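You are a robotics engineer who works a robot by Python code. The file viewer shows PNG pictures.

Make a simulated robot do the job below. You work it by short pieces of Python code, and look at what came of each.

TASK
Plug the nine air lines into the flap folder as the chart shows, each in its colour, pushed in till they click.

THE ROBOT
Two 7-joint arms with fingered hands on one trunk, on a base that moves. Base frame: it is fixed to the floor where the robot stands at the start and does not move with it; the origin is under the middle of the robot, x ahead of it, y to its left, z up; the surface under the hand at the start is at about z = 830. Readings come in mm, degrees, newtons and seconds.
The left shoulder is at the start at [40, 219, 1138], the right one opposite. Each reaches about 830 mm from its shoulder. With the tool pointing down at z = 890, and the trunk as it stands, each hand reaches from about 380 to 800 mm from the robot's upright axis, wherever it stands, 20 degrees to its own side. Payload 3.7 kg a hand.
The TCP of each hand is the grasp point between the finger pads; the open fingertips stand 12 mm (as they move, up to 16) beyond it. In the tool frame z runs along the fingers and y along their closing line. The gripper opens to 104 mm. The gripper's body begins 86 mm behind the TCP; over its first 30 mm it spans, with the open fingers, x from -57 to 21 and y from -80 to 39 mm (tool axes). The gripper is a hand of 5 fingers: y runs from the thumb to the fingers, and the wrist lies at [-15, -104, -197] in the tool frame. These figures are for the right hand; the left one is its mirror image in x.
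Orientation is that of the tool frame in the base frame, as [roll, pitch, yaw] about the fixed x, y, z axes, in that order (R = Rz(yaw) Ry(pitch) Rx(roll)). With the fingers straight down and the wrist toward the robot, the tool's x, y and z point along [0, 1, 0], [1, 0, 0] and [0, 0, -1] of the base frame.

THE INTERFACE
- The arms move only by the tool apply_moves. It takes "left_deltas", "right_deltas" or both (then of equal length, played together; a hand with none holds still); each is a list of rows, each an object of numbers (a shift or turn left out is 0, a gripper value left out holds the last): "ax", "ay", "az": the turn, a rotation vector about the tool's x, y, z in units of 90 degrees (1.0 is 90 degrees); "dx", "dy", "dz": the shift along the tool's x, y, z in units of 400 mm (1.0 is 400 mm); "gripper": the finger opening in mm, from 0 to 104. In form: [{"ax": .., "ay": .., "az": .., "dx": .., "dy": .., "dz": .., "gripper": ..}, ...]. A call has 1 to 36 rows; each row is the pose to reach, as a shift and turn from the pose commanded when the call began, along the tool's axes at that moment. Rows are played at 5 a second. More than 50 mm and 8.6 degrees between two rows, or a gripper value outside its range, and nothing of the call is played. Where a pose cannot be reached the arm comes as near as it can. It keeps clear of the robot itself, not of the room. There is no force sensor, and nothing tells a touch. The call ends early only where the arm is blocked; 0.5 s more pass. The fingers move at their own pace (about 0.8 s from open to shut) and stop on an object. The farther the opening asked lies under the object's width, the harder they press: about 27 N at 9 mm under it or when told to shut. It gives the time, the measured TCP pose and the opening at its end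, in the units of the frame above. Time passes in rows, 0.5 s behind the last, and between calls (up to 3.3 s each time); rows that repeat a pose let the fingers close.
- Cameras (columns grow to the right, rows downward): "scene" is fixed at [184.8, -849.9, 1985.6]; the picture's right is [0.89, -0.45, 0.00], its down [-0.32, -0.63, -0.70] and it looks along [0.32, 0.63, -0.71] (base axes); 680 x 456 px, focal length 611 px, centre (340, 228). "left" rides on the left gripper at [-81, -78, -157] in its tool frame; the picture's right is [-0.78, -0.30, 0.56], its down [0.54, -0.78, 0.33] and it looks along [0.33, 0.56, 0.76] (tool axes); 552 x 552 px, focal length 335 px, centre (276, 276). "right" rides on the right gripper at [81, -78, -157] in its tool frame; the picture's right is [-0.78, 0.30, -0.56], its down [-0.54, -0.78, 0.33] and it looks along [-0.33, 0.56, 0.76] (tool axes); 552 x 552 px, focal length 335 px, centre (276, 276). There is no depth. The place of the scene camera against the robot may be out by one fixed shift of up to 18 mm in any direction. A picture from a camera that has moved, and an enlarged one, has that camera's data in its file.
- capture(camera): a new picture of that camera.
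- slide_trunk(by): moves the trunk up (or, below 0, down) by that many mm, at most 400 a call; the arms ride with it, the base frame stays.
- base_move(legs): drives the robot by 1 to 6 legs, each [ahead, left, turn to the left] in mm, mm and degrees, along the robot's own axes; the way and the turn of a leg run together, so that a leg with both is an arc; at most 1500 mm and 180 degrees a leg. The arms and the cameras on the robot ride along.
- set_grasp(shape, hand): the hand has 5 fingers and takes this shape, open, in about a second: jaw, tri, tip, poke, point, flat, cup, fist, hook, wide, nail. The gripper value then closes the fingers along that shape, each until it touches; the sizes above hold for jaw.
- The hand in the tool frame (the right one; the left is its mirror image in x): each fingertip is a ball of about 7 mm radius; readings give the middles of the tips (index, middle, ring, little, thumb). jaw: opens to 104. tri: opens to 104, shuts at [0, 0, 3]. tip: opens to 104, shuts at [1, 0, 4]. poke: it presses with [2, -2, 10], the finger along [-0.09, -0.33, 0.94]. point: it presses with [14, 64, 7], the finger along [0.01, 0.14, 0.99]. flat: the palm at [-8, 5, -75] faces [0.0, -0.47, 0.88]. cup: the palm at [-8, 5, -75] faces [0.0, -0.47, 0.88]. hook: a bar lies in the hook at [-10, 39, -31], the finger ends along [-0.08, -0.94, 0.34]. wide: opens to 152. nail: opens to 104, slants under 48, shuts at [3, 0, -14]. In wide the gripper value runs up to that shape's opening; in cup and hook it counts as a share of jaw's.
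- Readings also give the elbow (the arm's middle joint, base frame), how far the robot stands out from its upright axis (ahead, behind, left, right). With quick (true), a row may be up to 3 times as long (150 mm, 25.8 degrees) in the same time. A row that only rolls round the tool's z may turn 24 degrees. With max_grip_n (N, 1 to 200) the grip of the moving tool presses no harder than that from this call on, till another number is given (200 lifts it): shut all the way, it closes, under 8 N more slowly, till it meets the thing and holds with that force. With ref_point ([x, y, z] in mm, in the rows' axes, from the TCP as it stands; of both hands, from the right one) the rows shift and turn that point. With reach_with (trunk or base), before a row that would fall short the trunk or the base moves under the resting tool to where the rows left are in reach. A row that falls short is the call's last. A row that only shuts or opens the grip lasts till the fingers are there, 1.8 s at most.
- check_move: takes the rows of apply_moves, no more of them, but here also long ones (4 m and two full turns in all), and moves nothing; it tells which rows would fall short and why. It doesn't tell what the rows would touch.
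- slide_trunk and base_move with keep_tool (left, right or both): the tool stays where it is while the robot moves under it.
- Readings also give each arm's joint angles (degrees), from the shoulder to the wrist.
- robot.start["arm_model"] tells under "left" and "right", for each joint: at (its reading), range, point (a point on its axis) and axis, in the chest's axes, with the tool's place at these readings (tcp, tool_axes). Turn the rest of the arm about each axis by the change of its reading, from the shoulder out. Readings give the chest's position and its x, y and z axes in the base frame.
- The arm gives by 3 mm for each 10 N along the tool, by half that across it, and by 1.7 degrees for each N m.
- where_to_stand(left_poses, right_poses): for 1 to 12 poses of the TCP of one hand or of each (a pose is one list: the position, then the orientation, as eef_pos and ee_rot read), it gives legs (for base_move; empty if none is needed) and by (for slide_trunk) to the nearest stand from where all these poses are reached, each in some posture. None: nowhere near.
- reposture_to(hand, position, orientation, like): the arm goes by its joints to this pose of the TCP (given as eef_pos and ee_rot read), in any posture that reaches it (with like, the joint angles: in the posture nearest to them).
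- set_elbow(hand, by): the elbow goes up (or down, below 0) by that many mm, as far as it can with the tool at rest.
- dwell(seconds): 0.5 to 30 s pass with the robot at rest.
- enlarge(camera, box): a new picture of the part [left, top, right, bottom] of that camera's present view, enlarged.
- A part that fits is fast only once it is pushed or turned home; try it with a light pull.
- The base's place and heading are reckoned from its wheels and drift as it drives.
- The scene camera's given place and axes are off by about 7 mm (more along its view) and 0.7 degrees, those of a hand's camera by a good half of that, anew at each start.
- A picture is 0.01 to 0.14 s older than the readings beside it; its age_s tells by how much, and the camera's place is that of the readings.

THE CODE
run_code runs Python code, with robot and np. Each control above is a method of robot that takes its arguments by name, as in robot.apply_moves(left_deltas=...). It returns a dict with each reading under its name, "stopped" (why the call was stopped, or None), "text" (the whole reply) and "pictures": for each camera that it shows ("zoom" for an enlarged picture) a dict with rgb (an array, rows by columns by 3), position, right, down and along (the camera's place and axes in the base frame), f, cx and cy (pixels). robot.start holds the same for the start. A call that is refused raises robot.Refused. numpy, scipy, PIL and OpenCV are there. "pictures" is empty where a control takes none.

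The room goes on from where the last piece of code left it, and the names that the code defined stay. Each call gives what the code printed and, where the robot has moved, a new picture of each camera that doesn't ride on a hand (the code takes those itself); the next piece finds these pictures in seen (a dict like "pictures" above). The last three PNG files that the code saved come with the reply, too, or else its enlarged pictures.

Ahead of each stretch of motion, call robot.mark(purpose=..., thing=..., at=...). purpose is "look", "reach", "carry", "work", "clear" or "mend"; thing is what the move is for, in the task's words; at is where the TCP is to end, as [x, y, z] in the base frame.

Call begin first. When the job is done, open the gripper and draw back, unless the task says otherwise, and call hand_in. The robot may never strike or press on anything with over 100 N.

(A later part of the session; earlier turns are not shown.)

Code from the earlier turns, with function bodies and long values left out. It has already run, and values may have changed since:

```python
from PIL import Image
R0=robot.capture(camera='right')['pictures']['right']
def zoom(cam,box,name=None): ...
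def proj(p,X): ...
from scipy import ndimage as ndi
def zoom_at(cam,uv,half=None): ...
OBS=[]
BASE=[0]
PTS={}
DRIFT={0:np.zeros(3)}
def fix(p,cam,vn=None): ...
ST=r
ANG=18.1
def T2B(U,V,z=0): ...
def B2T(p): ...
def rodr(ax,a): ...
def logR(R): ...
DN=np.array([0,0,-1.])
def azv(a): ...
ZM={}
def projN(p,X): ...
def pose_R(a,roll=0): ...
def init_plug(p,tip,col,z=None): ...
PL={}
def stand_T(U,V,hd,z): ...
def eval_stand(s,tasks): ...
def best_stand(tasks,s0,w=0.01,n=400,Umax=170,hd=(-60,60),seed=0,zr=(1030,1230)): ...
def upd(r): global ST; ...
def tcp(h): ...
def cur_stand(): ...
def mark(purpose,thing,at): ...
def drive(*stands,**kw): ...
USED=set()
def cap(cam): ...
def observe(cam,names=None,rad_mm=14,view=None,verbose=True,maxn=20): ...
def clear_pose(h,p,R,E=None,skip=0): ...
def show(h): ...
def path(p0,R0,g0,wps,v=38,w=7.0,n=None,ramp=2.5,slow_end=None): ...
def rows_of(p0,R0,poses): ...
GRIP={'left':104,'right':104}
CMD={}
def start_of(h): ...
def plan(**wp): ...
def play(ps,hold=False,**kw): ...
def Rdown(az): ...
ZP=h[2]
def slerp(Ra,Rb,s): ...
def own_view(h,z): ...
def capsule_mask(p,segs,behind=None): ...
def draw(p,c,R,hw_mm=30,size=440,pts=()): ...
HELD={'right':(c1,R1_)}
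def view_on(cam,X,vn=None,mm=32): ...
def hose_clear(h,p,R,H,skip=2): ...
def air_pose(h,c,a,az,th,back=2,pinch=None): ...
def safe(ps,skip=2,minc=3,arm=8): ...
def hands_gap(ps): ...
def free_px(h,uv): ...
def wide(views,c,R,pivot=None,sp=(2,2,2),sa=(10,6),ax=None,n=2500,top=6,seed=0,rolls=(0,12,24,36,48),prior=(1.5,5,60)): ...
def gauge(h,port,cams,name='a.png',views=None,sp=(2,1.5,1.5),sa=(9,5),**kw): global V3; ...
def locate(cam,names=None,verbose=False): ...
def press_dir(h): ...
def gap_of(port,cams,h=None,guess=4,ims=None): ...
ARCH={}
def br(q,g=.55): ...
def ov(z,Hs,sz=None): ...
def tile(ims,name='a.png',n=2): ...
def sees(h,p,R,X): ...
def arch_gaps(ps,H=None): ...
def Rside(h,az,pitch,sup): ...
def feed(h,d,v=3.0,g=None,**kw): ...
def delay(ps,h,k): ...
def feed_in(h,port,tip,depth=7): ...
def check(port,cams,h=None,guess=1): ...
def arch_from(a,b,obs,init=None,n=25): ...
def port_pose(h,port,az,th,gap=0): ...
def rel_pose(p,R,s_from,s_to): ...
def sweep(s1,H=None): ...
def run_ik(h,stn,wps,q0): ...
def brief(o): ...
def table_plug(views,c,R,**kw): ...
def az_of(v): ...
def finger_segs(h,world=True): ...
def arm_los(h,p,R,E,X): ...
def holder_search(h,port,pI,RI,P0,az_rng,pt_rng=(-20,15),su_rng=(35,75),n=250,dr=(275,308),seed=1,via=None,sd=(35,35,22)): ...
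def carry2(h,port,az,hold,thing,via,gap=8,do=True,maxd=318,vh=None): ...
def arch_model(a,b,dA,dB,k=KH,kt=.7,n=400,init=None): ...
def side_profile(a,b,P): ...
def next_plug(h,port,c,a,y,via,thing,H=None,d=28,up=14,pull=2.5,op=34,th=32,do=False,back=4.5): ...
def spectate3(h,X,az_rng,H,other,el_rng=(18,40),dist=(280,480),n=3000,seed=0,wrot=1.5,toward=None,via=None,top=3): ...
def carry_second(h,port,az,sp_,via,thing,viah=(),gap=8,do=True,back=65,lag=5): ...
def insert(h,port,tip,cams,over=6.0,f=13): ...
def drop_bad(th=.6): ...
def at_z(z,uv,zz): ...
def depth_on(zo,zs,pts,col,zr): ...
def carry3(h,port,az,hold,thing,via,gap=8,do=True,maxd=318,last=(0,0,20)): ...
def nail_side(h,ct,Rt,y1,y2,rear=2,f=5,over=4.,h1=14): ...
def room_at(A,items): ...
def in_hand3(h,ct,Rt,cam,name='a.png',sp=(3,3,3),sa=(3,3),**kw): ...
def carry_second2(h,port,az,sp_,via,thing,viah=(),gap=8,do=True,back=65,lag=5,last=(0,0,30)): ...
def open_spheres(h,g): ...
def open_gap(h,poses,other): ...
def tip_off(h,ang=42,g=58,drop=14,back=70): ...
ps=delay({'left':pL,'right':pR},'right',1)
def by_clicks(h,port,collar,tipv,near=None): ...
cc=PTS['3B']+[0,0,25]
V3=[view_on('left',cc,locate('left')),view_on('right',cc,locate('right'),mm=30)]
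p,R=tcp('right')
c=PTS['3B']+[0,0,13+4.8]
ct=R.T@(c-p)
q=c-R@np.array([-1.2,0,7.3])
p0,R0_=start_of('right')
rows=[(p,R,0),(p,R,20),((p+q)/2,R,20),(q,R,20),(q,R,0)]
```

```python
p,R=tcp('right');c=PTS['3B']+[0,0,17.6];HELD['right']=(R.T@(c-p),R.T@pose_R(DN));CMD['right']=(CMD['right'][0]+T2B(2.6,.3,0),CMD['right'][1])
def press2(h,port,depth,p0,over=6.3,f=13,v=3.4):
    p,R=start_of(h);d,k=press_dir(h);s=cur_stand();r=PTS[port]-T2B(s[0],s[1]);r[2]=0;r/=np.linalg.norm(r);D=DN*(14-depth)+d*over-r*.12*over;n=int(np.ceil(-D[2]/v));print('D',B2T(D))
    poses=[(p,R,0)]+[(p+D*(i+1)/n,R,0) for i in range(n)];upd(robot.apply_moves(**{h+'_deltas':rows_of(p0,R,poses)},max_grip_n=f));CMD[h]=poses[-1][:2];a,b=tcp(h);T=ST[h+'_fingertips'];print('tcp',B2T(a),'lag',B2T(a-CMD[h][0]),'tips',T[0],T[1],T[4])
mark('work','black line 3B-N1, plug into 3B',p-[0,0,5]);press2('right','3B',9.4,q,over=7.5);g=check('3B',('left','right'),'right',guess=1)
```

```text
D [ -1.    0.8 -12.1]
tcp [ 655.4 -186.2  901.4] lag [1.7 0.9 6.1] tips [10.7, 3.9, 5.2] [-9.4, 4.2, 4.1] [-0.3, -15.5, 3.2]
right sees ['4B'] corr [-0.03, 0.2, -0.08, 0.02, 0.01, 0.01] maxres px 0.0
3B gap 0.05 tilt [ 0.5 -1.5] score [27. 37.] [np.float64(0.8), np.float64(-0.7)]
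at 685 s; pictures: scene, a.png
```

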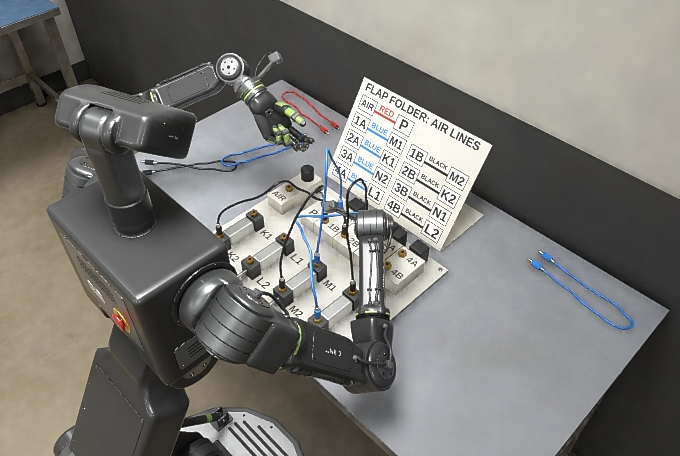

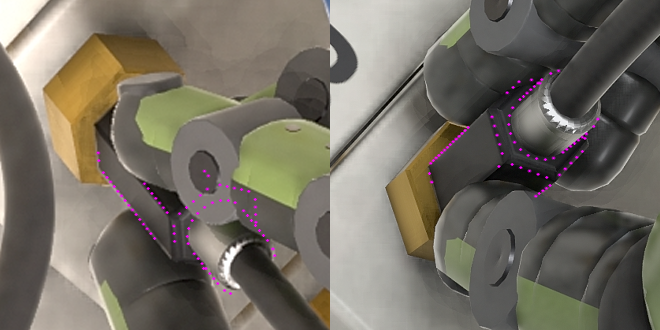

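```python
USED.add('3B');l=cap('left');r_=cap('right');zs=zoom('scene',[270,140,440,310]);zl=zoom('left',[170,140,410,380]);tile([br(zs,.7),br(zl,.6),br(l,.7),br(r_,.7)],'a.png',2)
p,R=tcp('right');print('cam',B2T(p+R@[81,-78,-157]),'wrist',B2T(p+R@ZM['right']['wt']))
```

```text
cam [ 558.2 -169.6 1067.4] wrist [ 566.6 -275.  1086.6]
at 685 s; pictures: a.png
```

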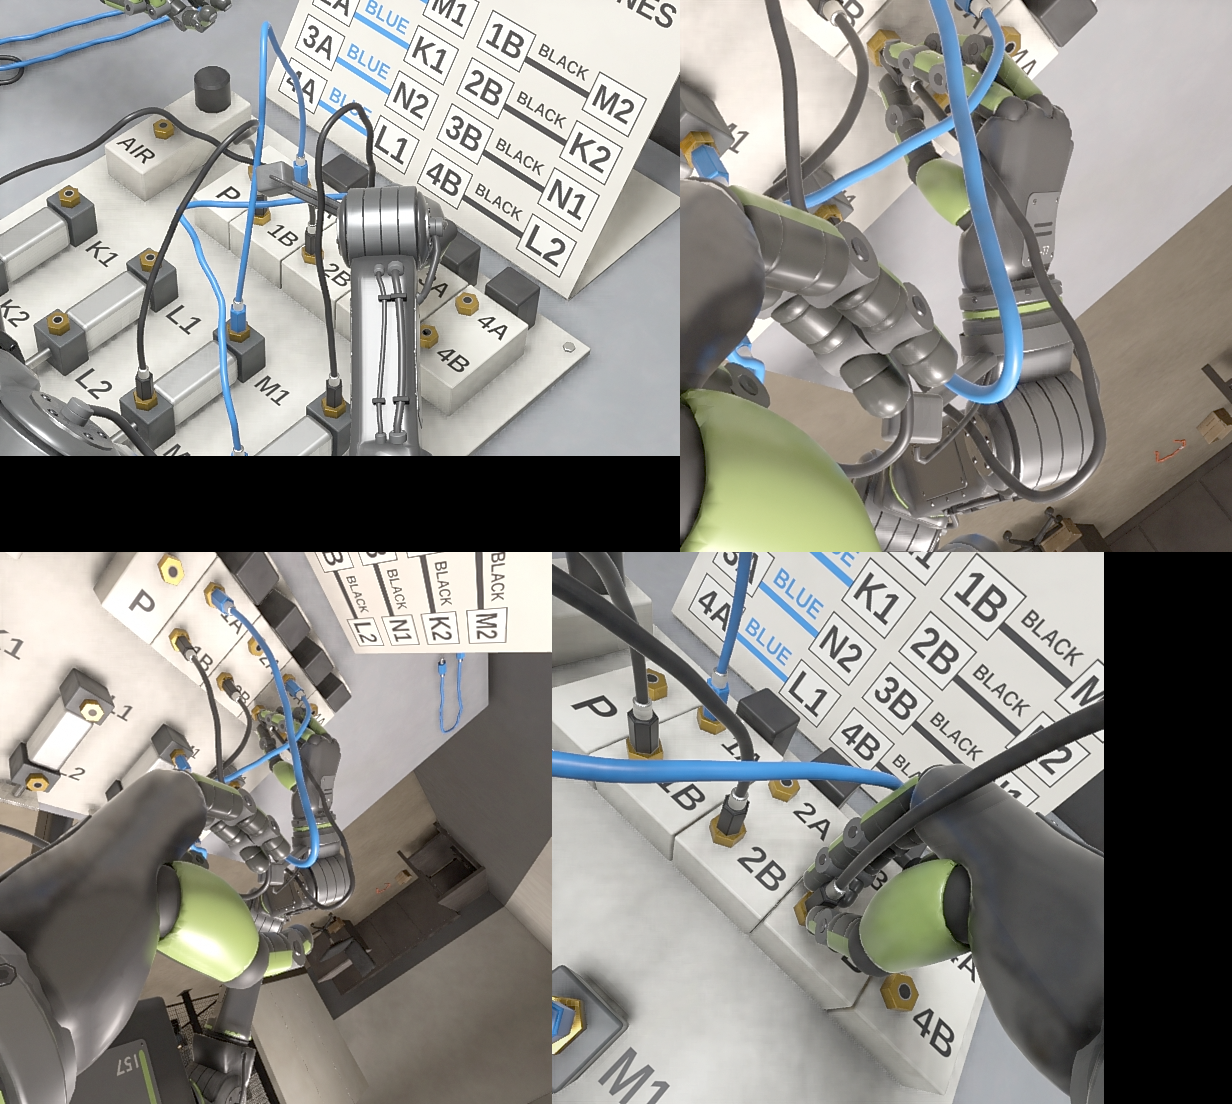

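```python
vn=locate('left');flz=fix(dict(zl,base=BASE[0]),'left',vn);fs_=fix(dict(zs,base=BASE[0]),'scene');fr0=fix(r_,'right',locate('right'))
ARCH['3B']=arch_from('N1','3B',[(fs_,[(333,375),(328,330),(322,280),(319,230),(320,180),(323,145),(340,115),(357,104),(368,120),(372,150),(373,183)]),(flz,[(250,103),(280,140),(310,185),(350,250),(390,330),(415,400),(420,450),(400,485),(360,497),(325,480),(305,445),(285,415)]),(fr0,[(297,322),(330,285),(400,245),(470,210),(550,160)])])
tile([ov(flz,[ARCH['3B']]),ov(fs_,[ARCH['3B']])],'a.png',2);print(hose_clear('right',p,R,ARCH['3B'],2))
for az in (-100,-85,-70,-55,-40):
    print(az,[hose_clear('right',p+azv(az+ANG)*d+[0,0,min(d*.1,10)],R,ARCH['3B'],0)[0] for d in (15,30,50,70,90,110,130,160)],[min(clear_pose('right',p+azv(az+ANG)*d+[0,0,min(d*.1,10)],R).values()) for d in (30,70,130)])
```

```text
right sees ['4B'] corr [-0.03, 0.2, -0.08, 0.02, 0.01, 0.01] maxres px 0.0
N1 3B cost [66, 66, 66] [[539, -247, 959], [544, -236, 999], [551, -225, 1038], [558, -217, 1079], [562, -212, 1120], [591, -207, 1146], [622, -203, 1122], [635, -199, 1083], [645, -191, 1043], [650, -186, 1001], [653, -183, 960]]
(-6, 18)
-100 [-12, -7, -12, 0, 18, 37, 56, 85] [9, 22, 25]
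-85 [-9, -11, -24, -6, 13, 33, 52, 82] [10, 22, 26]
-70 [-5, -10, -20, -5, 14, 34, 53, 83] [3, 22, 25]
-55 [-2, -5, -8, 3, 21, 32, 46, 71] [-3, 22, 17]
-40 [1, 1, 3, 3, 1, 11, 26, 53] [-9, 19, 17]
at 685 s; pictures: a.png
```

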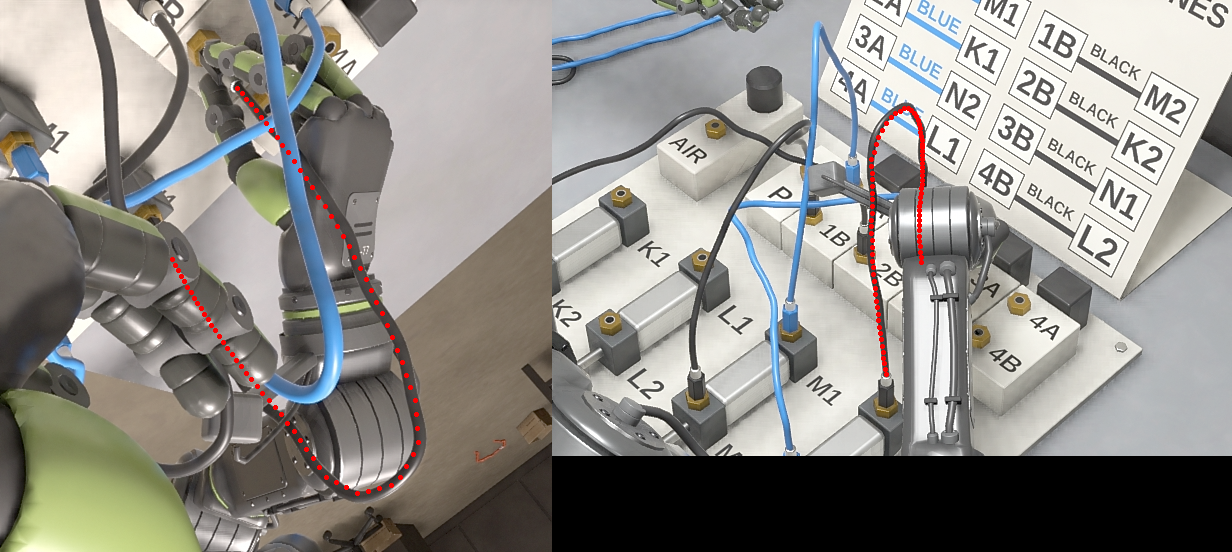

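```python
p,R=tcp('right');tdir=azv(100+ANG);g=np.random.default_rng(0);best=[];AA=np.vstack([ARCH[k] for k in ('3A','1B','1A')])
for i in range(500):
    w=[]
    for d,azr,rr,up in ((28,(-90,-70),(0,9),(0,12)),(65,(-90,-55),(0,16),(0,25)),(110,(-85,-45),(0,16),(5,40))):
        w.append((p+azv(g.uniform(*azr)+ANG)*d+[0,0,g.uniform(*up)],rodr(tdir,np.radians(g.uniform(*rr)))@rodr(azv(10+ANG),np.radians(g.uniform(-2,d/7)))@R,30,14))
    pp=path(p,R,30,w,n=10);c1=[hose_clear('right',a,b,ARCH['3B'],0)[0] for a,b,_ in pp[2:]];c2=[hose_clear('right',a,b,AA,0)[0] for a,b,_ in pp[3:]];c3=min(min(clear_pose('right',a,b,skip=2).values()) for a,b,_ in pp[3:6])
    best.append((min(min(c1),min(c2)+4,c3)+.1*np.mean(np.minimum(c1,15)),c1,c2,c3,w))
best.sort(key=lambda a:-a[0]);wret=best[0][4];print(best[0][:4],[(B2T(a[0]-p).round(),np.degrees(B2T(logR(a[1]@R.T)*100)/100).round()) for a in wret])
aB=T2B(.55,-.42,-.72);aB/=np.linalg.norm(aB)
tasks6b=[('right',[(T2B(610,-150,1675),Rside('right',a,pt,0)) for a in (45,65,85) for pt in (-20,10)],(0,)),
 ('right',[(T2B(580,40,1510),Rside('right',a,pt,0)) for a in (45,60,75) for pt in (-10,20)],(0,)),
 ('right',[(T2B(570,-25,1385),Rside('right',a,20,0)) for a in (45,60,75)],(0,)),
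 ('left',[port_pose('left','L1',a,30) for a in (-150,-135)],(0,)),
 ('left',[(T2B(560,-30,1245),Rside('left',a,0,0)) for a in (-100,-120)],(0,)),
 ('left',[(T2B(570,-90,1220),Rside('left',a,0,60)) for a in (-115,-135)],(0,)),
 ('right',[air_pose('right',T2B(670,-160,1160),aB,a,32) for a in (60,80,100)],(0,)),
 ('right',[port_pose('right','4A',a,12) for a in (90,120)],(0,))]
for s_ in ((169,-359,27,1222),(135,-145,0,1222)): print(s_,np.round(eval_stand(s_,tasks6b)))
print(best_stand(tasks6b,(135,-200,10,1222),w=.008,n=250))
```

```text
(np.float64(4.1125), [8, 3, 4, 14, 23, 33, 38, 40], [10, 27, 42, 56, 70, 78, 81], 11) [(array([  9., -27.,   0.]), array([-3.,  8.,  0.])), (array([ 17., -63.,  17.]), array([ 3., 14., -1.])), (array([  46., -100.,   36.]), array([ 1.,  7., -0.]))]
(169, -359, 27, 1222) [34. -2. 19. 39. 34. 16. 14. 39.]
(135, -145, 0, 1222) [45. 26. 31. 49. 40. 38. 24. 61.]
(array([  54.5, -129.4,    5.4, 1225.7]), array([53., 35., 39., 57., 45., 35., 35., 61.]))
at 685 s; pictures: none, as the robot has not moved
```

```python
zb=fix(dict(zoom('scene',[510,238,580,285]),base=BASE[0]),'scene')
for n_ in ('BB1','BB2'): PL[n_]=table_plug([zb],*PL[n_]);print(n_,B2T(PL[n_][0]),az_of(PL[n_][1][:,0]))
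cb,Rb_=PL['BB2'];Rg=Rdown(az_of(Rb_[:,0])-90);pg=np.r_[cb[:2],ZP]
tk=[('right',[(pg-[0,0,17],Rg)],(0,)),('right',[(T2B(950,-520,1380),Rside('right',a,22,0)) for a in (60,75,85)],(0,))]
for s_ in ((165,-400,30,1222),(165,-450,30,1222),(165,-450,38,1222),(165,-500,40,1222),(165,-400,30,1170),(165,-450,35,1170)): print(s_,np.round(eval_stand(s_,tk)))
print(best_stand(tk,(128,-145,0,1222),w=.01,n=250,zr=(1220,1224),Umax=168))
tile([draw(zb,*PL['BB2'],size=400),draw(zb,*PL['BB1'],size=400)],'a.png',2)
```

```text
BB1 [ 993.1 -500.9  827.6] 83.9
BB2 [ 951.4 -496.6  827.6] 83.9
(165, -400, 30, 1222) [17. 42.]
(165, -450, 30, 1222) [11. 45.]
(165, -450, 38, 1222) [27. 38.]
(165, -500, 40, 1222) [24. 39.]
(165, -400, 30, 1170) [28. 43.]
(165, -450, 35, 1170) [33. 41.]
(array([ 168. , -370.1,   38.1, 1220. ]), array([35., 35.]))
at 685 s; pictures: a.png
```

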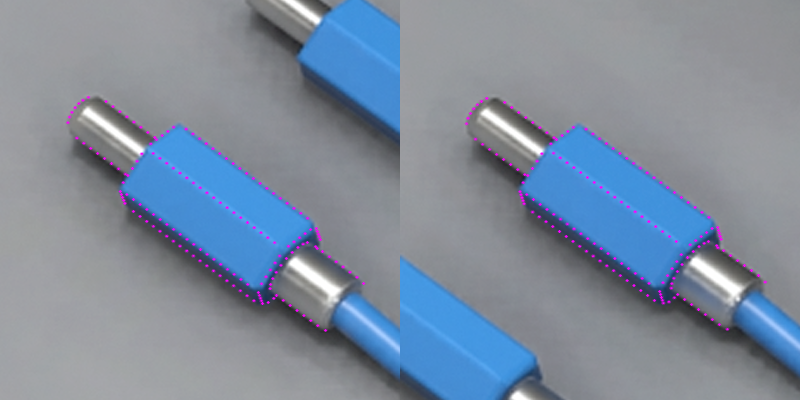

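```python
S6=np.array([165,-375,38,1222.]);S6b=np.array([95,-130,3,1222.]);s0=cur_stand()
pw,Rw=rel_pose(pg+[0,0,150],Rg,S6,s0);pLw,RLw=rel_pose(T2B(625,75,1225),port_pose('left','L1',-140,45)[1],S6b,s0);print(B2T(pw),B2T(pLw))
q0,Q0=tcp('left');p,R=tcp('right');pc,Rc_=start_of('right');q=p+[0,0,.6];q2=q+[0,0,2.5]
pre=[((pc+q)/2,R,0),(q,R,0),(q2,R,0),(q2,R,0),(q2,R,15),(q2,R,28)]
pR=pre+path(q2,R,28,[(a,b,28,16) for a,b,_,_ in wret]+[(T2B(745,-400,985),slerp(wret[-1][1],Rw,.35),50,30),(pw,Rw,90,32)])
pL=[(q0,Q0,40)]*6+path(q0,Q0,40,[(T2B(625,10,1225),slerp(Q0,RLw,.45),38,16),(pLw,RLw,34,16)],n=len(pR)-6)
ps={'right':pR,'left':pL};USED.discard('3B');ok=safe(ps,minc=0,arm=5);USED.add('3B');print(hands_gap(ps),arch_gaps(ps))
for k in ('3B','3A'): print(k,[hose_clear('right',a,b,ARCH[k],0)[0] for a,b,_ in pR[5:16]])
if ok and min([v[0] for k,v in arch_gaps(ps).items() if k[0]=='l']+[99])>15:
    mark('clear','black line 3B-N1',pw);play(ps);check('3B',('scene',));print(sweep(S6[:3]))
```

```text
[ 674.1 -723.   977.6] [ 666.8   33.9 1225. ]
right 31 rows {'table': 83, 'board': 30, 'chart': 114, 'wall': 272, 'plugs': 0} arm 104 q [ 44.  55. -20.  71.  33. -78.  38.] elbow [ 308. -620. 1099.] margin 31 max j2 54
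left 31 rows {'table': 288, 'board': 233, 'chart': 257, 'wall': 289, 'plugs': 191} arm 238 q [  89.   26.  -42.   39.  109. -108.  -10.] elbow [ 456.  203. 1234.] margin 7 max j2 54
132 {'r:3A': (-13, 4), 'r:1B': (4, 19), 'r:1A': (32, 19), 'r:3B': (-6, 18)}
3B [-6, -3, 3, 8, 4, 4, 14, 22, 30, 40, 53]
3A [-8, -7, -5, -6, 10, 27, 42, 54, 67, 85, 110]
right t 693.6 tcp [ 675.7 -722.2  977. ] gap 90.4 q [ 43.  55. -19.  72.  33. -78.  38.] elbow [ 305.7 -619.6 1102.2] chest z 1225.6
   err [ 1.5  0.8 -0.6] [-0.2 -0.   0.1]
left t 693.6 tcp [ 667.7   34.8 1226.4] gap 34.6 q [  88.   27.  -40.   42.  108. -108.   -8.] elbow [ 454.5  207.9 1229.4] chest z 1225.6
   err [0.9 0.9 1.4] [0.1 0.  0.1]
3B gap 0.83 tilt [ 0.1 -0.1] score [86.] [np.float64(1.5), np.float64(2.2)]
sweep room/arch/forearm {'left': [250, 130, 224], 'right': [67, 290, 314]}
67
at 694 s; pictures: scene, a.png
```

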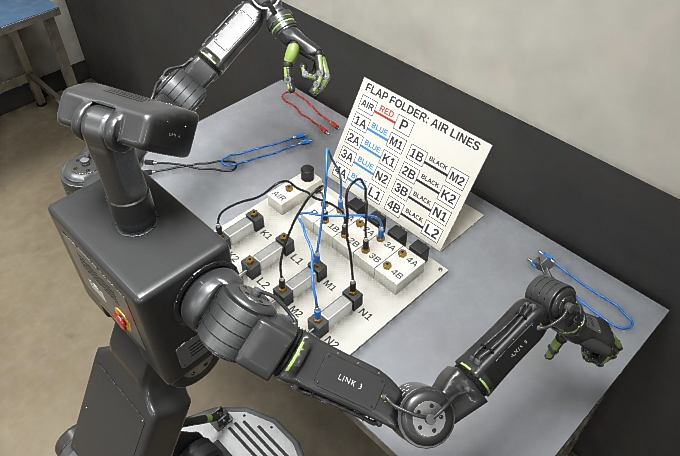

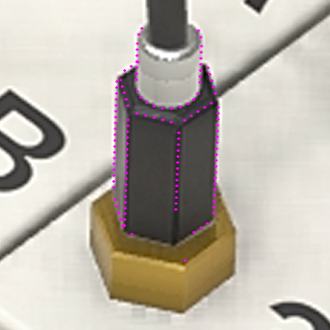

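```python
ims=[]
for n_ in ('3B','2B','N1','3A'):
    z=view_on('scene',PTS[n_]+[0,0,10]);u,v=proj(z,PTS[n_]);ims.append(br(z,.55).crop((int(u-35),int(v-60),int(u+35),int(v+30))).resize((385,495),Image.BICUBIC));gap_of(n_,('scene',))
tile(ims,'b.png',4);print(sees('left',*tcp('left'),PTS['3B']));l=cap('left');tile([br(l,.8)],'a.png',1)
```

```text
3B gap 0.68 tilt [-0.  -0.3] score [85.] [np.float64(1.6), np.float64(2.0)]
2B gap 0.48 tilt [1.3 0.3] score [62.] [np.float64(-0.8), np.float64(-0.0)]
N1 gap -0.54 tilt [ 0.4 -0.5] score [80.] [np.float64(0.3), np.float64(1.2)]
3A gap 1.41 tilt [1.9 0.1] score [80.] [np.float64(0.5), np.float64(-0.5)]
(array([296., 332.]), 604, np.False_)
at 694 s; pictures: b.png, a.png
```

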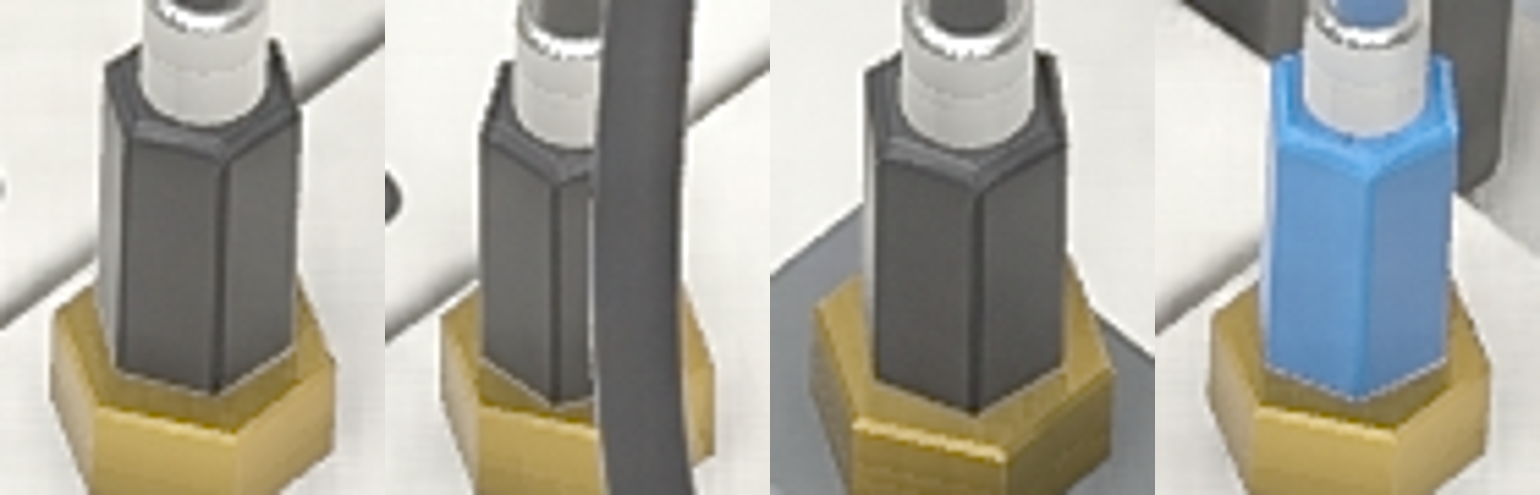

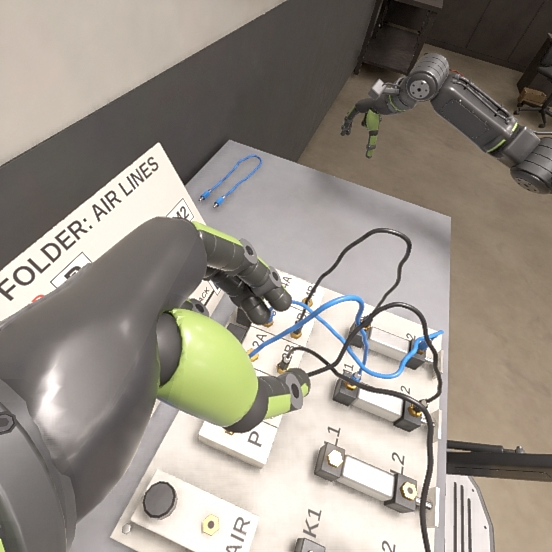

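```python
ims=[]
for n_ in ('3B','2B','M1'): gap_of(n_,('scene','left'),guess=0.5,ims=ims)
tile(ims,'a.png',4)
```

```text
left sees ['L2', 'AIR'] corr [0.27, 0.53, 0.39, 0.09, -0.03, -0.03] maxres px 0.0
3B gap 0.52 tilt [-0.6 -0.5] score [85. 47.] [np.float64(0.3), np.float64(0.2)]
left sees ['L2', 'AIR'] corr [0.27, 0.53, 0.4, 0.09, -0.03, -0.03] maxres px 0.0
2B gap -0.14 tilt [ 0.8 -0.3] score [58. 71.] [np.float64(-0.3), np.float64(-0.3)]
left sees ['L2', 'AIR'] corr [0.27, 0.53, 0.39, 0.09, -0.03, -0.03] maxres px 0.0
M1 gap -0.23 tilt [-1.   1.1] score [81. 53.] [np.float64(-0.3), np.float64(-0.3)]
at 694 s; pictures: a.png
```

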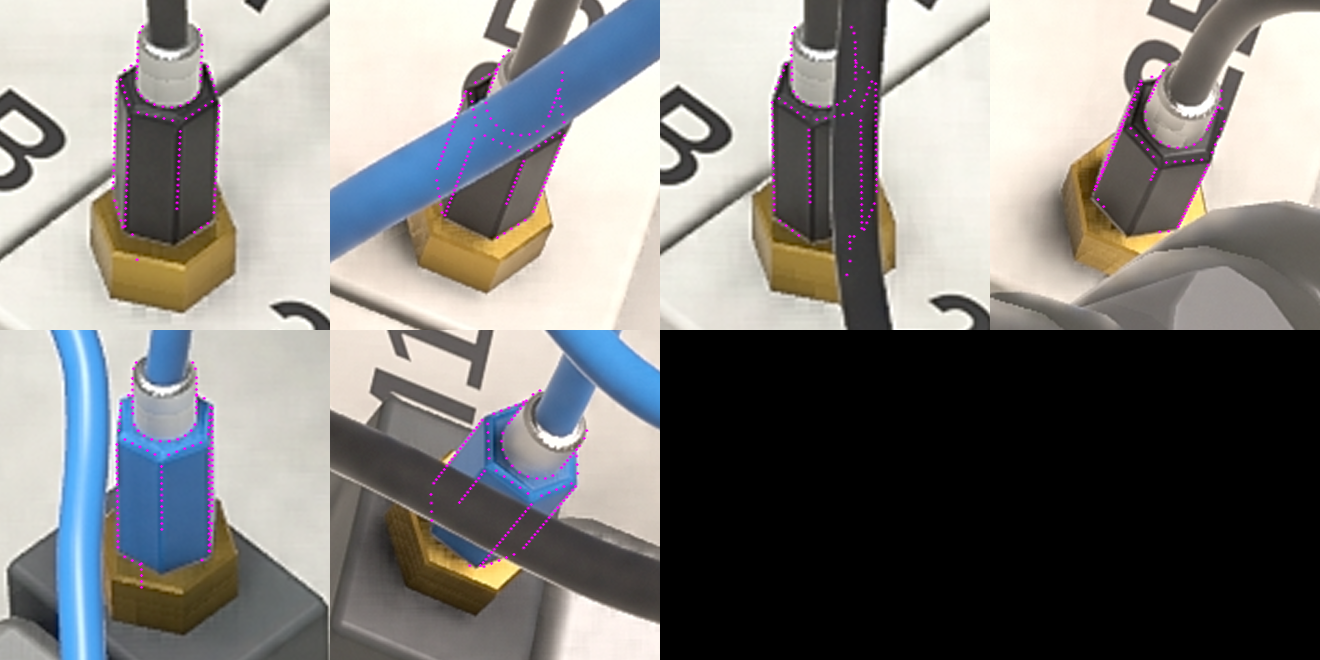

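```python
sf=fix(cap('scene'),'scene');HOLE={o[1]:np.array(o[2]) for o in OBS if o[0]==0}
def app_gap(port,rep=2):
    out=[]
    for k in range(rep):
        z=view_on('scene',PTS[port]+[0,0,13]);z['mask']=capsule_mask(z,[(PTS[port]-[0,0,4.5],PTS[port]-[0,0,14],4)])
        f=wide([z],PTS[port]+[0,0,13],pose_R(DN),pivot=PTS[port]-[0,0,5],sp=(1.5,.3,.3),sa=(1.2,1.2),n=1000,top=3,prior=(1,1.5,60),seed=k)[0];F=f[0]+f[3][0]+f[1][:,0]*13;Tp=f[0]+f[3][0]-f[1][:,0]*13
        up=proj(sf,PTS[port]+[0,0,1])-proj(sf,PTS[port]);h0=HOLE.get(port,proj(sf,PTS[port]));g=lambda X:float((proj(sf,X)-h0)@up/(up@up));out.append((round(g(F),2),round(g(Tp)-26.3,2),int(sum(f[2]))))
    return out
for n_ in sorted(USED): print(n_,app_gap(n_),(HOLE[n_]-proj(sf,PTS[n_])).round(2).tolist() if n_ in HOLE else None)
```

```text
1A [(0.29, 0.37, 78), (0.2, 0.39, 78)] [-0.01, 0.04]
1B [(0.2, -0.59, 40), (-4.11, -3.74, 42)] [0.01, 0.02]
2B [(-0.83, -0.94, 62), (-0.74, -1.0, 62)] [-0.02, -0.02]
3A [(0.3, 0.23, 86), (0.08, 0.2, 83)] [0.01, -0.01]
3B [(1.18, 1.5, 85), (1.38, 1.42, 85)] [-0.0, 0.01]
K2 [(0.22, -0.39, 82), (0.53, -0.42, 83)] [-0.01, -0.01]
M1 [(-0.05, -0.23, 83), (0.04, -0.34, 82)] [-0.01, 0.01]
M2 [(0.16, -0.09, 87), (0.2, -0.15, 87)] [0.0, 0.0]
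N1 [(0.01, 0.08, 80), (-0.09, 0.11, 80)] [-0.01, -0.0]
N2 [(0.63, 0.88, 86), (0.53, 0.96, 86)] [-0.01, 0.02]
at 694 s; pictures: 3198_zoom.png, 3200_zoom.png, 3202_zoom.png
```

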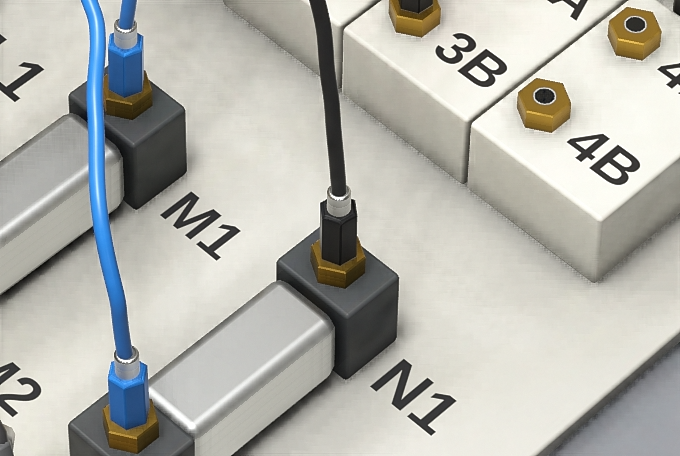

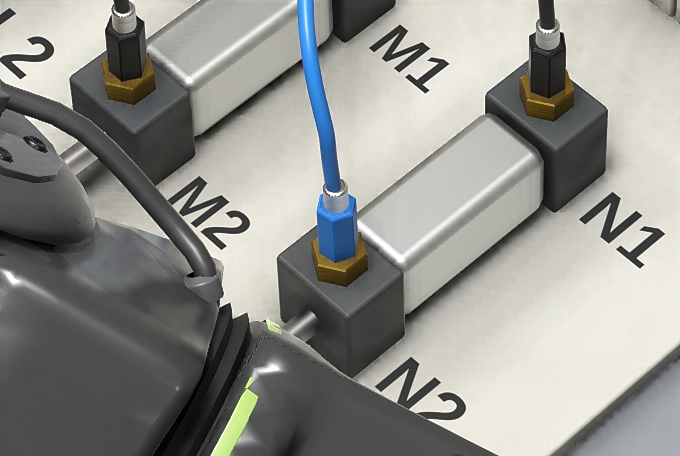

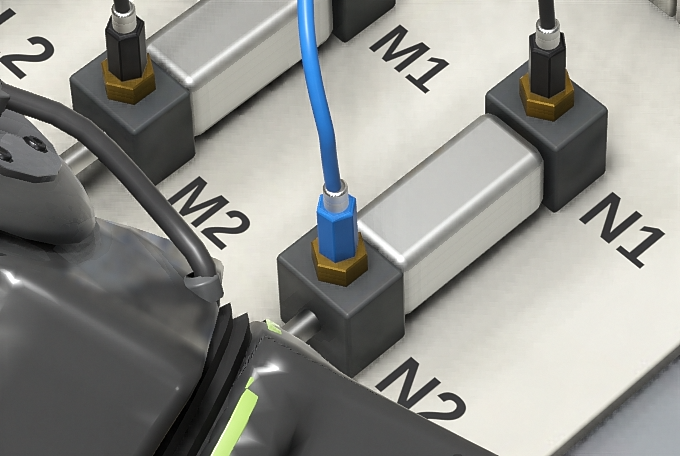

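```python
VW={}
def keep(cam,ports,vn=None):
    vn=locate(cam) if cam!='scene' else None
    for n_ in ports:
        pf=fix(cap(cam),cam,vn);X=PTS[n_]+[0,0,13];zc=(X-pf['position'])@pf['along'];uv=proj(pf,X)
        if zc>80 and (cam=='scene' or (15<uv[0]<537 and 15<uv[1]<537 and free_px(cam,uv))): VW.setdefault(n_,[]).append(view_on(cam,X,vn));print(n_,'kept',cam,int(zc))
keep('scene',['3B']);VW['3B'].append(view_on('left',PTS['3B']+[0,0,13],locate('left')))
mark('reach','blue air line 4A-L1',pg)
drive(S6[:3]);CMD.clear();upd(robot.set_grasp(shape='nail',hand='right'));GRIP['right']=104;show('left');show('right')
observe('left');l=cap('left');r_=cap('right');tile([br(l,.8),br(r_,.8)],'a.png',2)
```

```text
3B kept scene 1488
left sees ['AIR'] corr [0.18, 0.41, -0.01, 0.1, -0.04, 0.0] maxres px 0.0
legs [[-40.6, -234.0, 37.8]] -> [ 159.7 -372.9   38.1 1225.6]
left t 697.2 tcp [ 476.4  100.7 1226.3] gap 34.6 q [  88.   27.  -40.   42.  108. -108.   -8.] elbow [ 203.2  108.9 1228.3] chest z 1225.6
right t 697.2 tcp [ 952.5 -489.   977.4] gap 97.8 q [ 43.  55. -19.  72.  33. -78.  38.] elbow [ 598.8 -638.2 1101.3] chest z 1225.6
left [('P', (-1.7, 1.9))]
at 697 s; pictures: scene, a.png
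```

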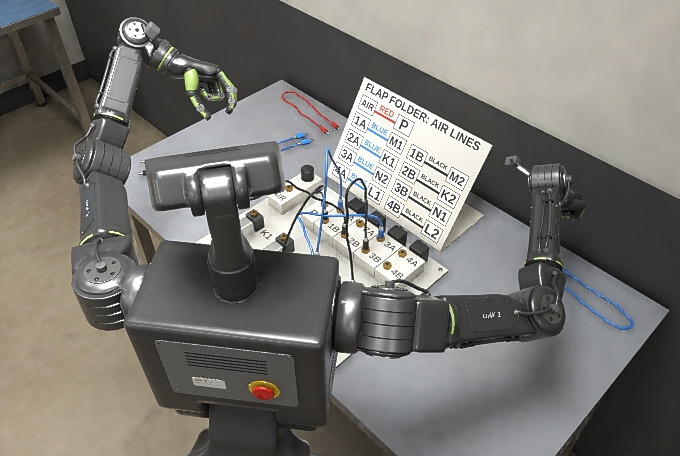

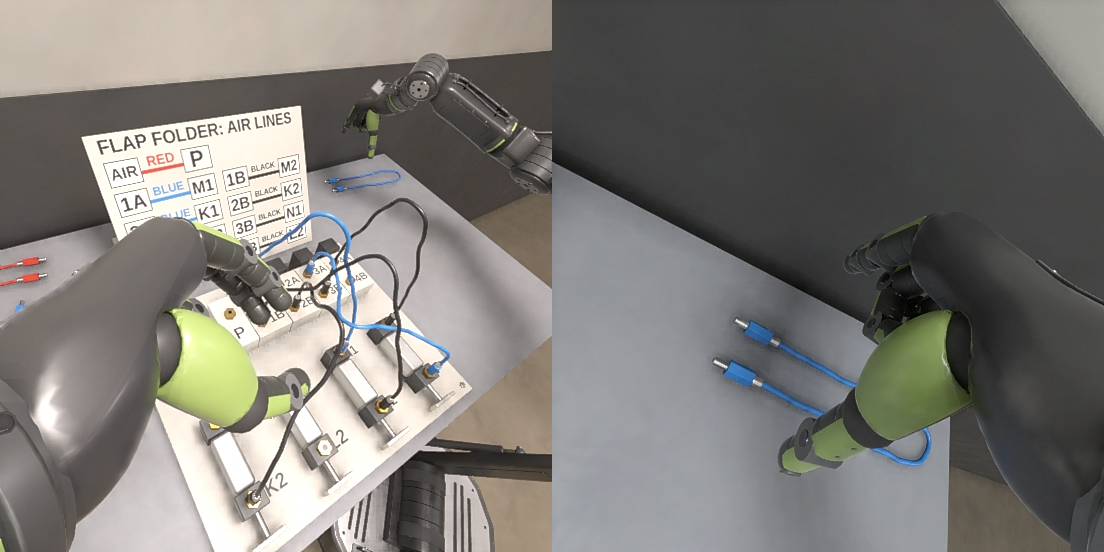

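```python
zr=fix(dict(zoom('right',[145,295,245,395]),base=BASE[0]),'right');fr=fix(r_,'right');d=[]
for n_,(tp,cl) in {'BB2':((714-552,361),(762-552,384)),'BB1':((736-552,320),(778-552,345))}.items():
    c,R=init_plug(fr,np.array(tp),np.array(cl));f=table_plug([zr],c,R);print(n_,B2T(f[0]-PL[n_][0]),az_of(f[1][:,0]));d.append(PL[n_][0]-f[0])
d=np.mean(d,0);print(d,DRIFT[BASE[0]])
def lying_own(h,c,Rp,name='a.png'):
    p,R=tcp(h);ct,Rt=R.T@(c-p),R.T@Rp;zo=own_view(h,zoom_at(h,proj(own_view(h,R0),ct),60));zo['slack']=.15;zo['mask']=capsule_mask(zo,finger_segs(h,False),ct)
    f=wide([zo],ct,Rt,sp=(2,2,1.5),sa=(3,3),rolls=(0,15,30,45),n=2400)[0];print('own',f[0].round(1),'expected',ct.round(1),np.round(f[2]),'roll',np.degrees(np.arctan2(f[1][2,1],f[1][1,1])).round()%60);tile([draw(zo,f[0],f[1])],name,1);return f[0],f[1]
if np.linalg.norm(d)<15:
    DRIFT[BASE[0]][:2]+=d[:2]
    ps=plan(right=[(pg+[0,0,34],Rg,26,24)]);ok=safe(ps)
    if ok: play(ps);print(ST['right_fingertips'],ST['right_finger_gap'])
    ct,Rt=lying_own('right',*PL['BB2'])
```

```text
BB2 [1.4 5.8 0. ] 84.5
BB1 [0.7 4.1 0. ] 87.0
[ 0.6 -5.   0. ] [ 1.4  1.2 -0.2]
right 8 rows {'table': 46, 'board': 184, 'chart': 90, 'wall': 67, 'plugs': 261} arm 181 q [ 34.  50. -21.  63.  29. -62.  41.] elbow [ 584. -632. 1063.] margin 37 max j2 55
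right t 699.3 tcp [ 951.2 -495.7  861.6] gap 31.1 q [ 34.  50. -20.  63.  29. -62.  41.] elbow [ 580.1 -629.4 1060. ] chest z 1225.6
   err [-0.2  0.9 -0. ] [-0.1 -0.   0.2]
[[2.4, 21.2, -13.2], [-9.3, -3.8, -47.0], [-25.3, -7.2, -55.2], [-35.7, -7.9, -61.9], [1.5, -24.8, -14.7]] 31.1
own [ 0.8 -0.9 34. ] expected [-0.8  0.3 34. ] [84.] roll 58.0
at 699 s; pictures: scene, a.png
```

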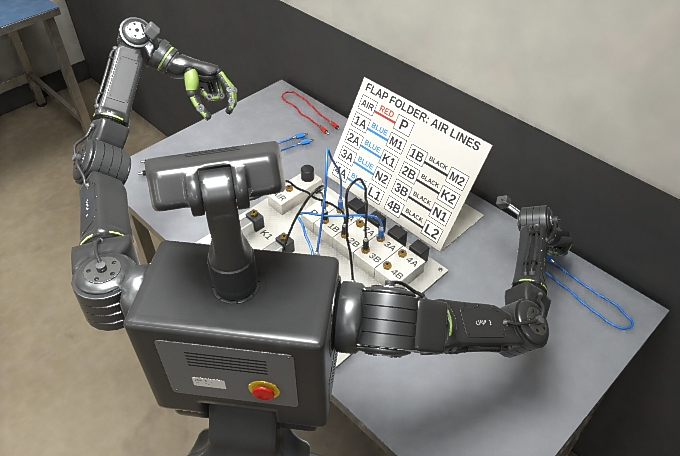

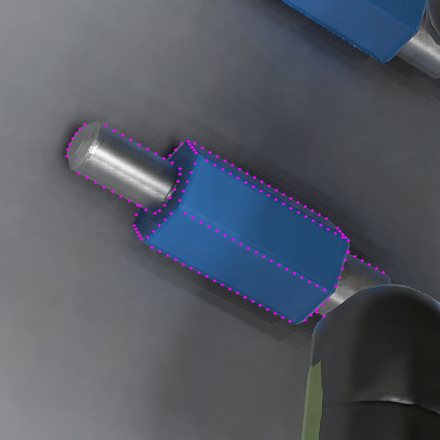

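```python
mark('reach','blue air line 4A-L1',pg)
q,R=nail_side('right',ct,Rt,-5.8,-11)
T=ST['right_fingertips'];zo=own_view('right',zoom_at('right',proj(own_view('right',R0),np.array([0,8,-12.])),70));ims=[br(zo,.6)]
if 27<T[0][1]-T[4][1]<32:
    mark('carry','blue air line 4A-L1',T2B(950,-520,1400));ps={'right':[(q+[0,0,d_],R,0) for d_ in (3,6,10,17,25,33,41,47)]};play(ps);print(ST['right_fingertips'])
    ims.append(br(own_view('right',zoom_at('right',proj(own_view('right',R0),np.array([0,0,-12.])),60)),.6))
tile(ims,'a.png',2)
```

```text
right t 701.9 tcp [ 940.3 -497.1  813.3] gap 14.1 q [ 30.  48. -20.  61.  26. -56.  43.] elbow [ 568.5 -630.3 1042.5] chest z 1225.0
   err [1.3 0.7 2.5] [ 0.1 -0.1 -0.1]
[3.8, 11.9, -13.6] [2.2, -16.3, -15.1]
right t 704.4 tcp [ 940.1 -498.4  857.4] gap 8.5 q [ 31.  51. -18.  67.  28. -63.  43.] elbow [ 573.7 -640.7 1057.5] chest z 1226.0
   err [ 1.1 -0.6 -0.4] [ 0.  -0.  -0.1]
[[2.8, 8.1, -13.0], [-9.4, -2.8, -56.7], [-24.8, -6.1, -63.9], [-36.5, -6.6, -69.5], [2.7, -16.5, -15.0]]
at 705 s; pictures: scene, a.png
```

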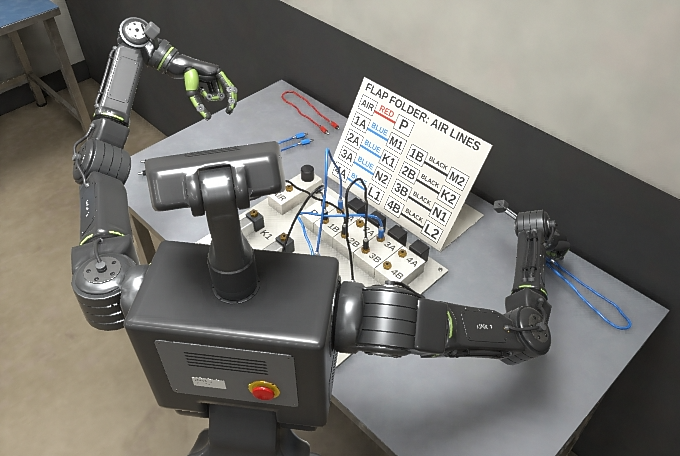

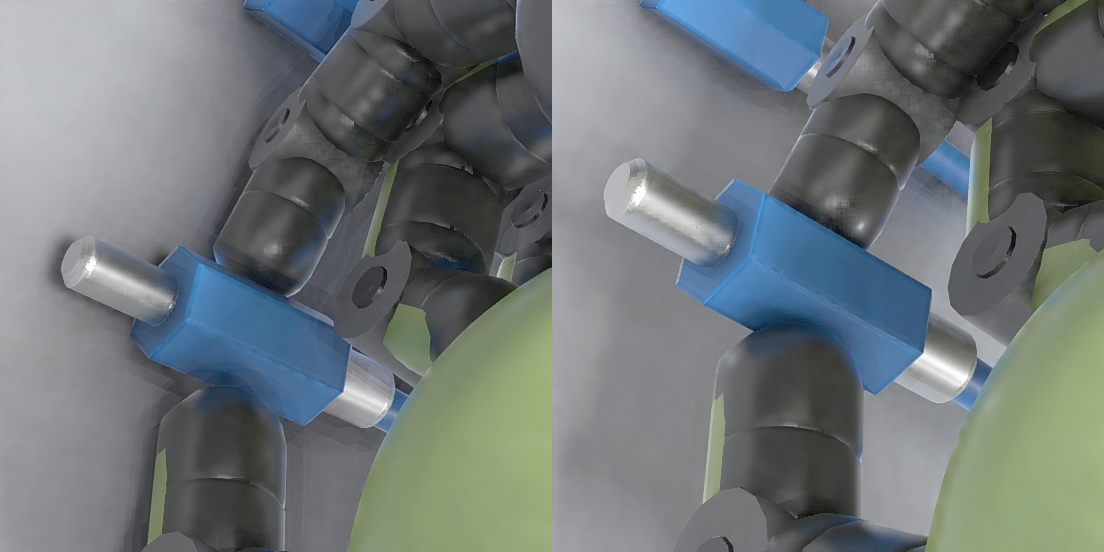

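```python
pl,Rl=tcp('right');RRh=Rside('right',84,18,0);PRh=T2B(805,-440,1540);stn=stand_T(*cur_stand())
w1=[(pl+T2B(0,-4,55),Rl,0,14),(T2B(945,-515,1030),slerp(Rl,RRh,.25),0,22),(T2B(955,-525,1200),slerp(Rl,RRh,.6),0,22),(T2B(935,-515,1395),RRh,0,20),(PRh,RRh,0,17)]
o=run_ik('right',stn,[w[:2] for w in w1],ST['right_joint angles']);print(brief(o))
st6=stand_T(*S6b);pb,Rb2=rel_pose(PRh,RRh,cur_stand(),S6b);print(B2T(pb))
for az,pt in ((48,10),(60,10),(70,0),(60,-10)):
    Rx=Rside('right',az,pt,0);print(az,pt,brief(run_ik('right',st6,[(T2B(605,-300,1680),slerp(Rb2,Rx,.5)),(T2B(595,-120,1705),Rx),(T2B(590,30,1680),Rx),(T2B(585,55,1590),Rx),(T2B(560,-20,1385),Rside('right',az,22,0))],o[-1][0])))
ps=plan(right=w1,w=5.5,ramp=4);ok=safe(ps,skip=5,minc=-2);print(hands_gap(ps),arch_gaps(ps))
if ok and min(a[2] for a in o)>8:
    mark('carry','blue air line 4A-L1',PRh);play(ps);print(ST['right_fingertips']);print(sweep(S6b[:3]))
```

```text
[53,45,E1077] [61,42,E1111] [64,35,E1160] [63,30,E1224] [59,13,E1299]
[ 588.2 -552.3 1540. ]
48 10 [49,12,E1425] [17,17,E1458] [-3,1,E1468] [-13,4,E1419] [4,3,E1315]
60 10 [49,12,E1423] [18,18,E1449] [0,6,E1455] [-12,8,E1386] [4,9,E1257]
70 0 [49,13,E1406] [19,22,E1409] [3,12,E1412] [-8,12,E1340] [7,15,E1236]
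60 -10 [49,13,E1390] [20,23,E1386] [2,11,E1393] [-10,11,E1329] [3,8,E1253]
right 44 rows {'table': 46, 'board': 177, 'chart': 96, 'wall': 83, 'plugs': 255} arm 176 q [ 105.   51.  -11.   74.   58. -102.   73.] elbow [ 633. -603. 1298.] margin 12 max j2 64
601 {}
right t 714.4 tcp [ 804.  -440.4 1539.8] gap 8.6 q [ 106.   52.  -12.   74.   59. -102.   73.] elbow [ 628.3 -606.6 1301.6] chest z 1224.5
   err [-1.  -0.4 -0.2] [ 0.1  0.1 -0. ]
[[3.8, 7.7, -13.5], [-9.4, -2.8, -56.7], [-24.1, -5.1, -64.1], [-36.5, -6.6, -69.5], [1.4, -16.9, -14.3]]
sweep room/arch/forearm {'left': [263, 159, 248], 'right': [219, 484, 375]}
159
at 715 s; pictures: scene
```

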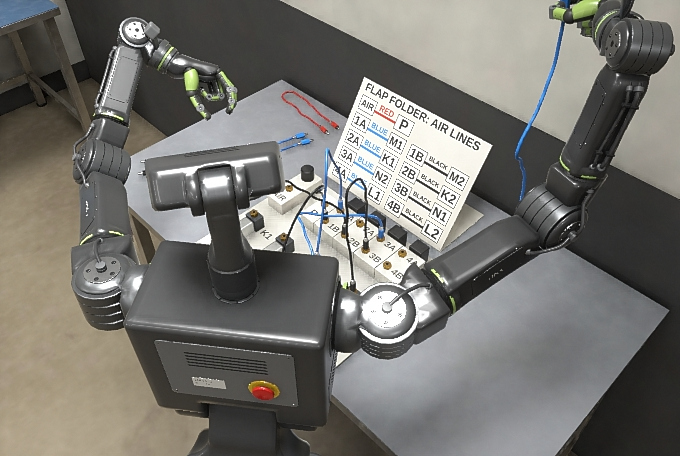

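```python
vn=locate('left',verbose=True);VW['3B'].append(view_on('left',PTS['3B']+[0,0,13],vn))
qr=np.array(ST['right_joint angles']);ql=np.array(ST['left_joint angles']);PRh,RRh=tcp('right');pL_,RL_=tcp('left')
for S in ((95,-130,3),(95,-60,0),(110,-60,5),(80,-20,0),(110,0,-5),(110,-80,12)):
    S=np.r_[S,1224.];st6=stand_T(*S);pb,Rb2=rel_pose(PRh,RRh,cur_stand(),S);Rx=Rside('right',68,5,0);RBg=air_pose('right',T2B(670,-160,1160),aB,80,32)
    o=run_ik('right',st6,[(T2B(605,-280,1680),slerp(Rb2,Rx,.5)),(T2B(595,-120,1705),Rx),(T2B(590,30,1680),Rx),(T2B(585,55,1590),Rx),(T2B(565,-25,1385),Rside('right',68,22,0)),(T2B(600,-250,1300),Rside('right',68,30,0)),RBg,port_pose('right','4A',105,12)],qr)
    o2=run_ik('left',st6,[air_pose('left',T2B(585,55,1095),DN,-140,32),port_pose('left','L1',-140,30),(T2B(580,90,1150),Rside('left',-120,30,0)),(T2B(560,-25,1245),Rside('left',-115,0,0)),(T2B(570,-90,1220),Rside('left',-125,0,60))],ql)
    print(S[:3],'R',brief(o),'\n      L',brief(o2))
tile([br(VW['3B'][-1],.6)],'a.png',1)
```

```text
left sees ['P'] corr [0.56, 0.41, 0.28, 0.09, -0.19, 0.08] maxres px 0.0
[  95. -130.    3.] R [49,12,E1415] [17,21,E1427] [2,11,E1431] [-9,12,E1360] [8,15,E1240] [43,16,E1151] [42,19,E1146] [42,26,E1118] 
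      L [38,9,E1133] [38,25,E1038] [46,31,E1115] [45,33,E1078] [40,27,E1180]
[ 95. -60.   0.] R [49,12,E1416] [20,22,E1421] [6,17,E1418] [-3,18,E1346] [14,17,E1222] [46,18,E1138] [45,20,E1113] [45,23,E1103] 
      L [36,10,E1126] [36,31,E1032] [45,39,E1104] [44,41,E1069] [36,32,E1175]
[110. -60.   5.] R [49,12,E1412] [25,17,E1418] [11,22,E1416] [1,22,E1348] [18,11,E1226] [51,11,E1131] [51,12,E1106] [53,16,E1101] 
      L [31,9,E1126] [31,30,E1028] [39,38,E1099] [38,40,E1064] [30,32,E1175]
[ 80. -20.   0.] R [49,13,E1422] [22,25,E1421] [10,21,E1412] [1,22,E1336] [19,19,E1208] [47,20,E1134] [47,22,E1096] [46,25,E1096] 
      L [30,10,E1130] [30,33,E1033] [40,41,E1100] [39,43,E1067] [29,32,E1178]
[110.   0.  -5.] R [49,13,E1420] [21,23,E1419] [8,20,E1410] [0,21,E1337] [17,18,E1209] [44,19,E1129] [44,20,E1088] [45,22,E1091] 
      L [39,10,E1119] [39,36,E1028] [49,40,E1098] [48,32,E1067] [37,33,E1164]
[110. -80.  12.] R [50,10,E1411] [30,12,E1419] [15,21,E1416] [5,21,E1350] [21,6,E1232] [56,6,E1128] [56,8,E1108] [61,11,E1110] 
      L [27,9,E1135] [23,28,E1031] [30,33,E1106] [29,35,E1067] [22,28,E1184]
at 719 s; pictures: a.png
```

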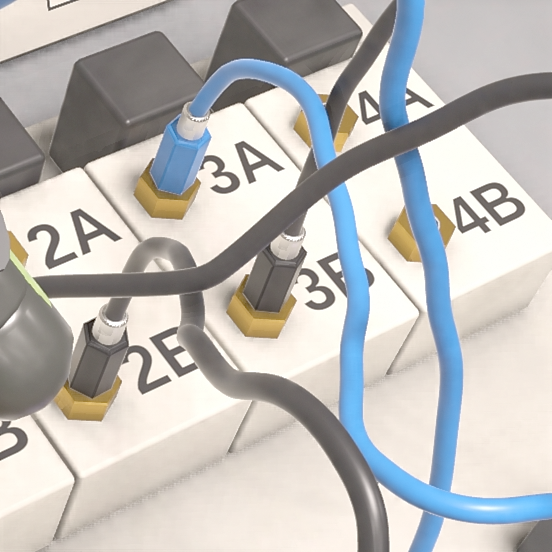

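```python
from scipy.optimize import minimize
def nut_edges(o,X,Rn,ph,hh,step=.8):
    an=ph+np.arange(6)*np.pi/3;V=X+np.c_[np.cos(an),np.sin(an),np.zeros(6)]*Rn;Nf=np.c_[np.cos(an+np.pi/6),np.sin(an+np.pi/6),np.zeros(6)];vis=Nf@(o-X)>Rn*.866;P=[];T=[]
    def seg(a,b):
        n=max(2,int(np.linalg.norm(b-a)/step))
        for s in (np.arange(n)+.5)/n*.86+.07: P.append(a+(b-a)*s);T.append((b-a)/np.linalg.norm(b-a))
    for i in range(6):
        j=(i+1)%6
        if vis[i]: seg(V[i]-[0,0,hh],V[j]-[0,0,hh])
        else: seg(V[i],V[j])
        if vis[i]!=vis[i-1]: seg(V[i],V[i]-[0,0,hh])
    return np.array(P),np.array(T)
def gold(z):
    im=np.asarray(z['rgb']).astype(np.float32);g=(im[...,0]-im[...,2])/(im[...,0]+25);return ndi.gaussian_filter(np.clip(g,.12,.42),.7)
def nut_score(z,G,X,Rn,ph,hh,off,plug):
    P,T=nut_edges(z['position'],X,Rn,ph,hh);uv=projN(z,P)+off;t=projN(z,P+T*.2)+off-uv;n=np.c_[t[:,1],-t[:,0]];n/=np.linalg.norm(n,axis=1)[:,None];c=projN(z,(X-[0,0,hh/2])[None])[0]+off;n*=np.sign(((uv-c)*n).sum(1))[:,None]
    f=lambda q:ndi.map_coordinates(G,(q[:,::-1]-.5).T,order=1,mode='nearest');k=z['f']/((X-z['position'])@z['along'])*.45;return (f(uv-n*k)-f(uv+n*k)).sum()
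NUT={}
for n_ in ('4B','4A'):
    z=view_on('left',PTS[n_],vn) if False else None
zs0=VW['3B'][0];G=gold(zs0)
for n_ in ('4B','4A','2A'):
    r=min([minimize(lambda x:-nut_score(zs0,G,PTS[n_],x[0],x[1]/10,x[2],x[3:],0),[12,p0,9,0,0],method='Nelder-Mead',options=dict(initial_simplex=np.array([12,p0,9,0,0])+np.r_[np.zeros((1,5)),np.eye(5)],maxfev=600)) for p0 in (0,2.6,5.2,7.8)],key=lambda r:r.fun);print(n_,r.x.round(2).tolist(),np.degrees(r.x[1]/10)%60,round(r.fun,1));NUT[n_]=r.x
```

```text
4B [10.78, 3.18, 9.6, 0.01, 1.45] 18.243494961092058 -23.5
4A [10.78, 3.22, 9.6, -0.05, 1.42] 18.442812322667056 -23.7
2A [10.79, 3.23, 9.6, 0.28, 1.37] 18.48179672978466 -22.1
at 719 s; pictures: none, as the robot has not moved
```

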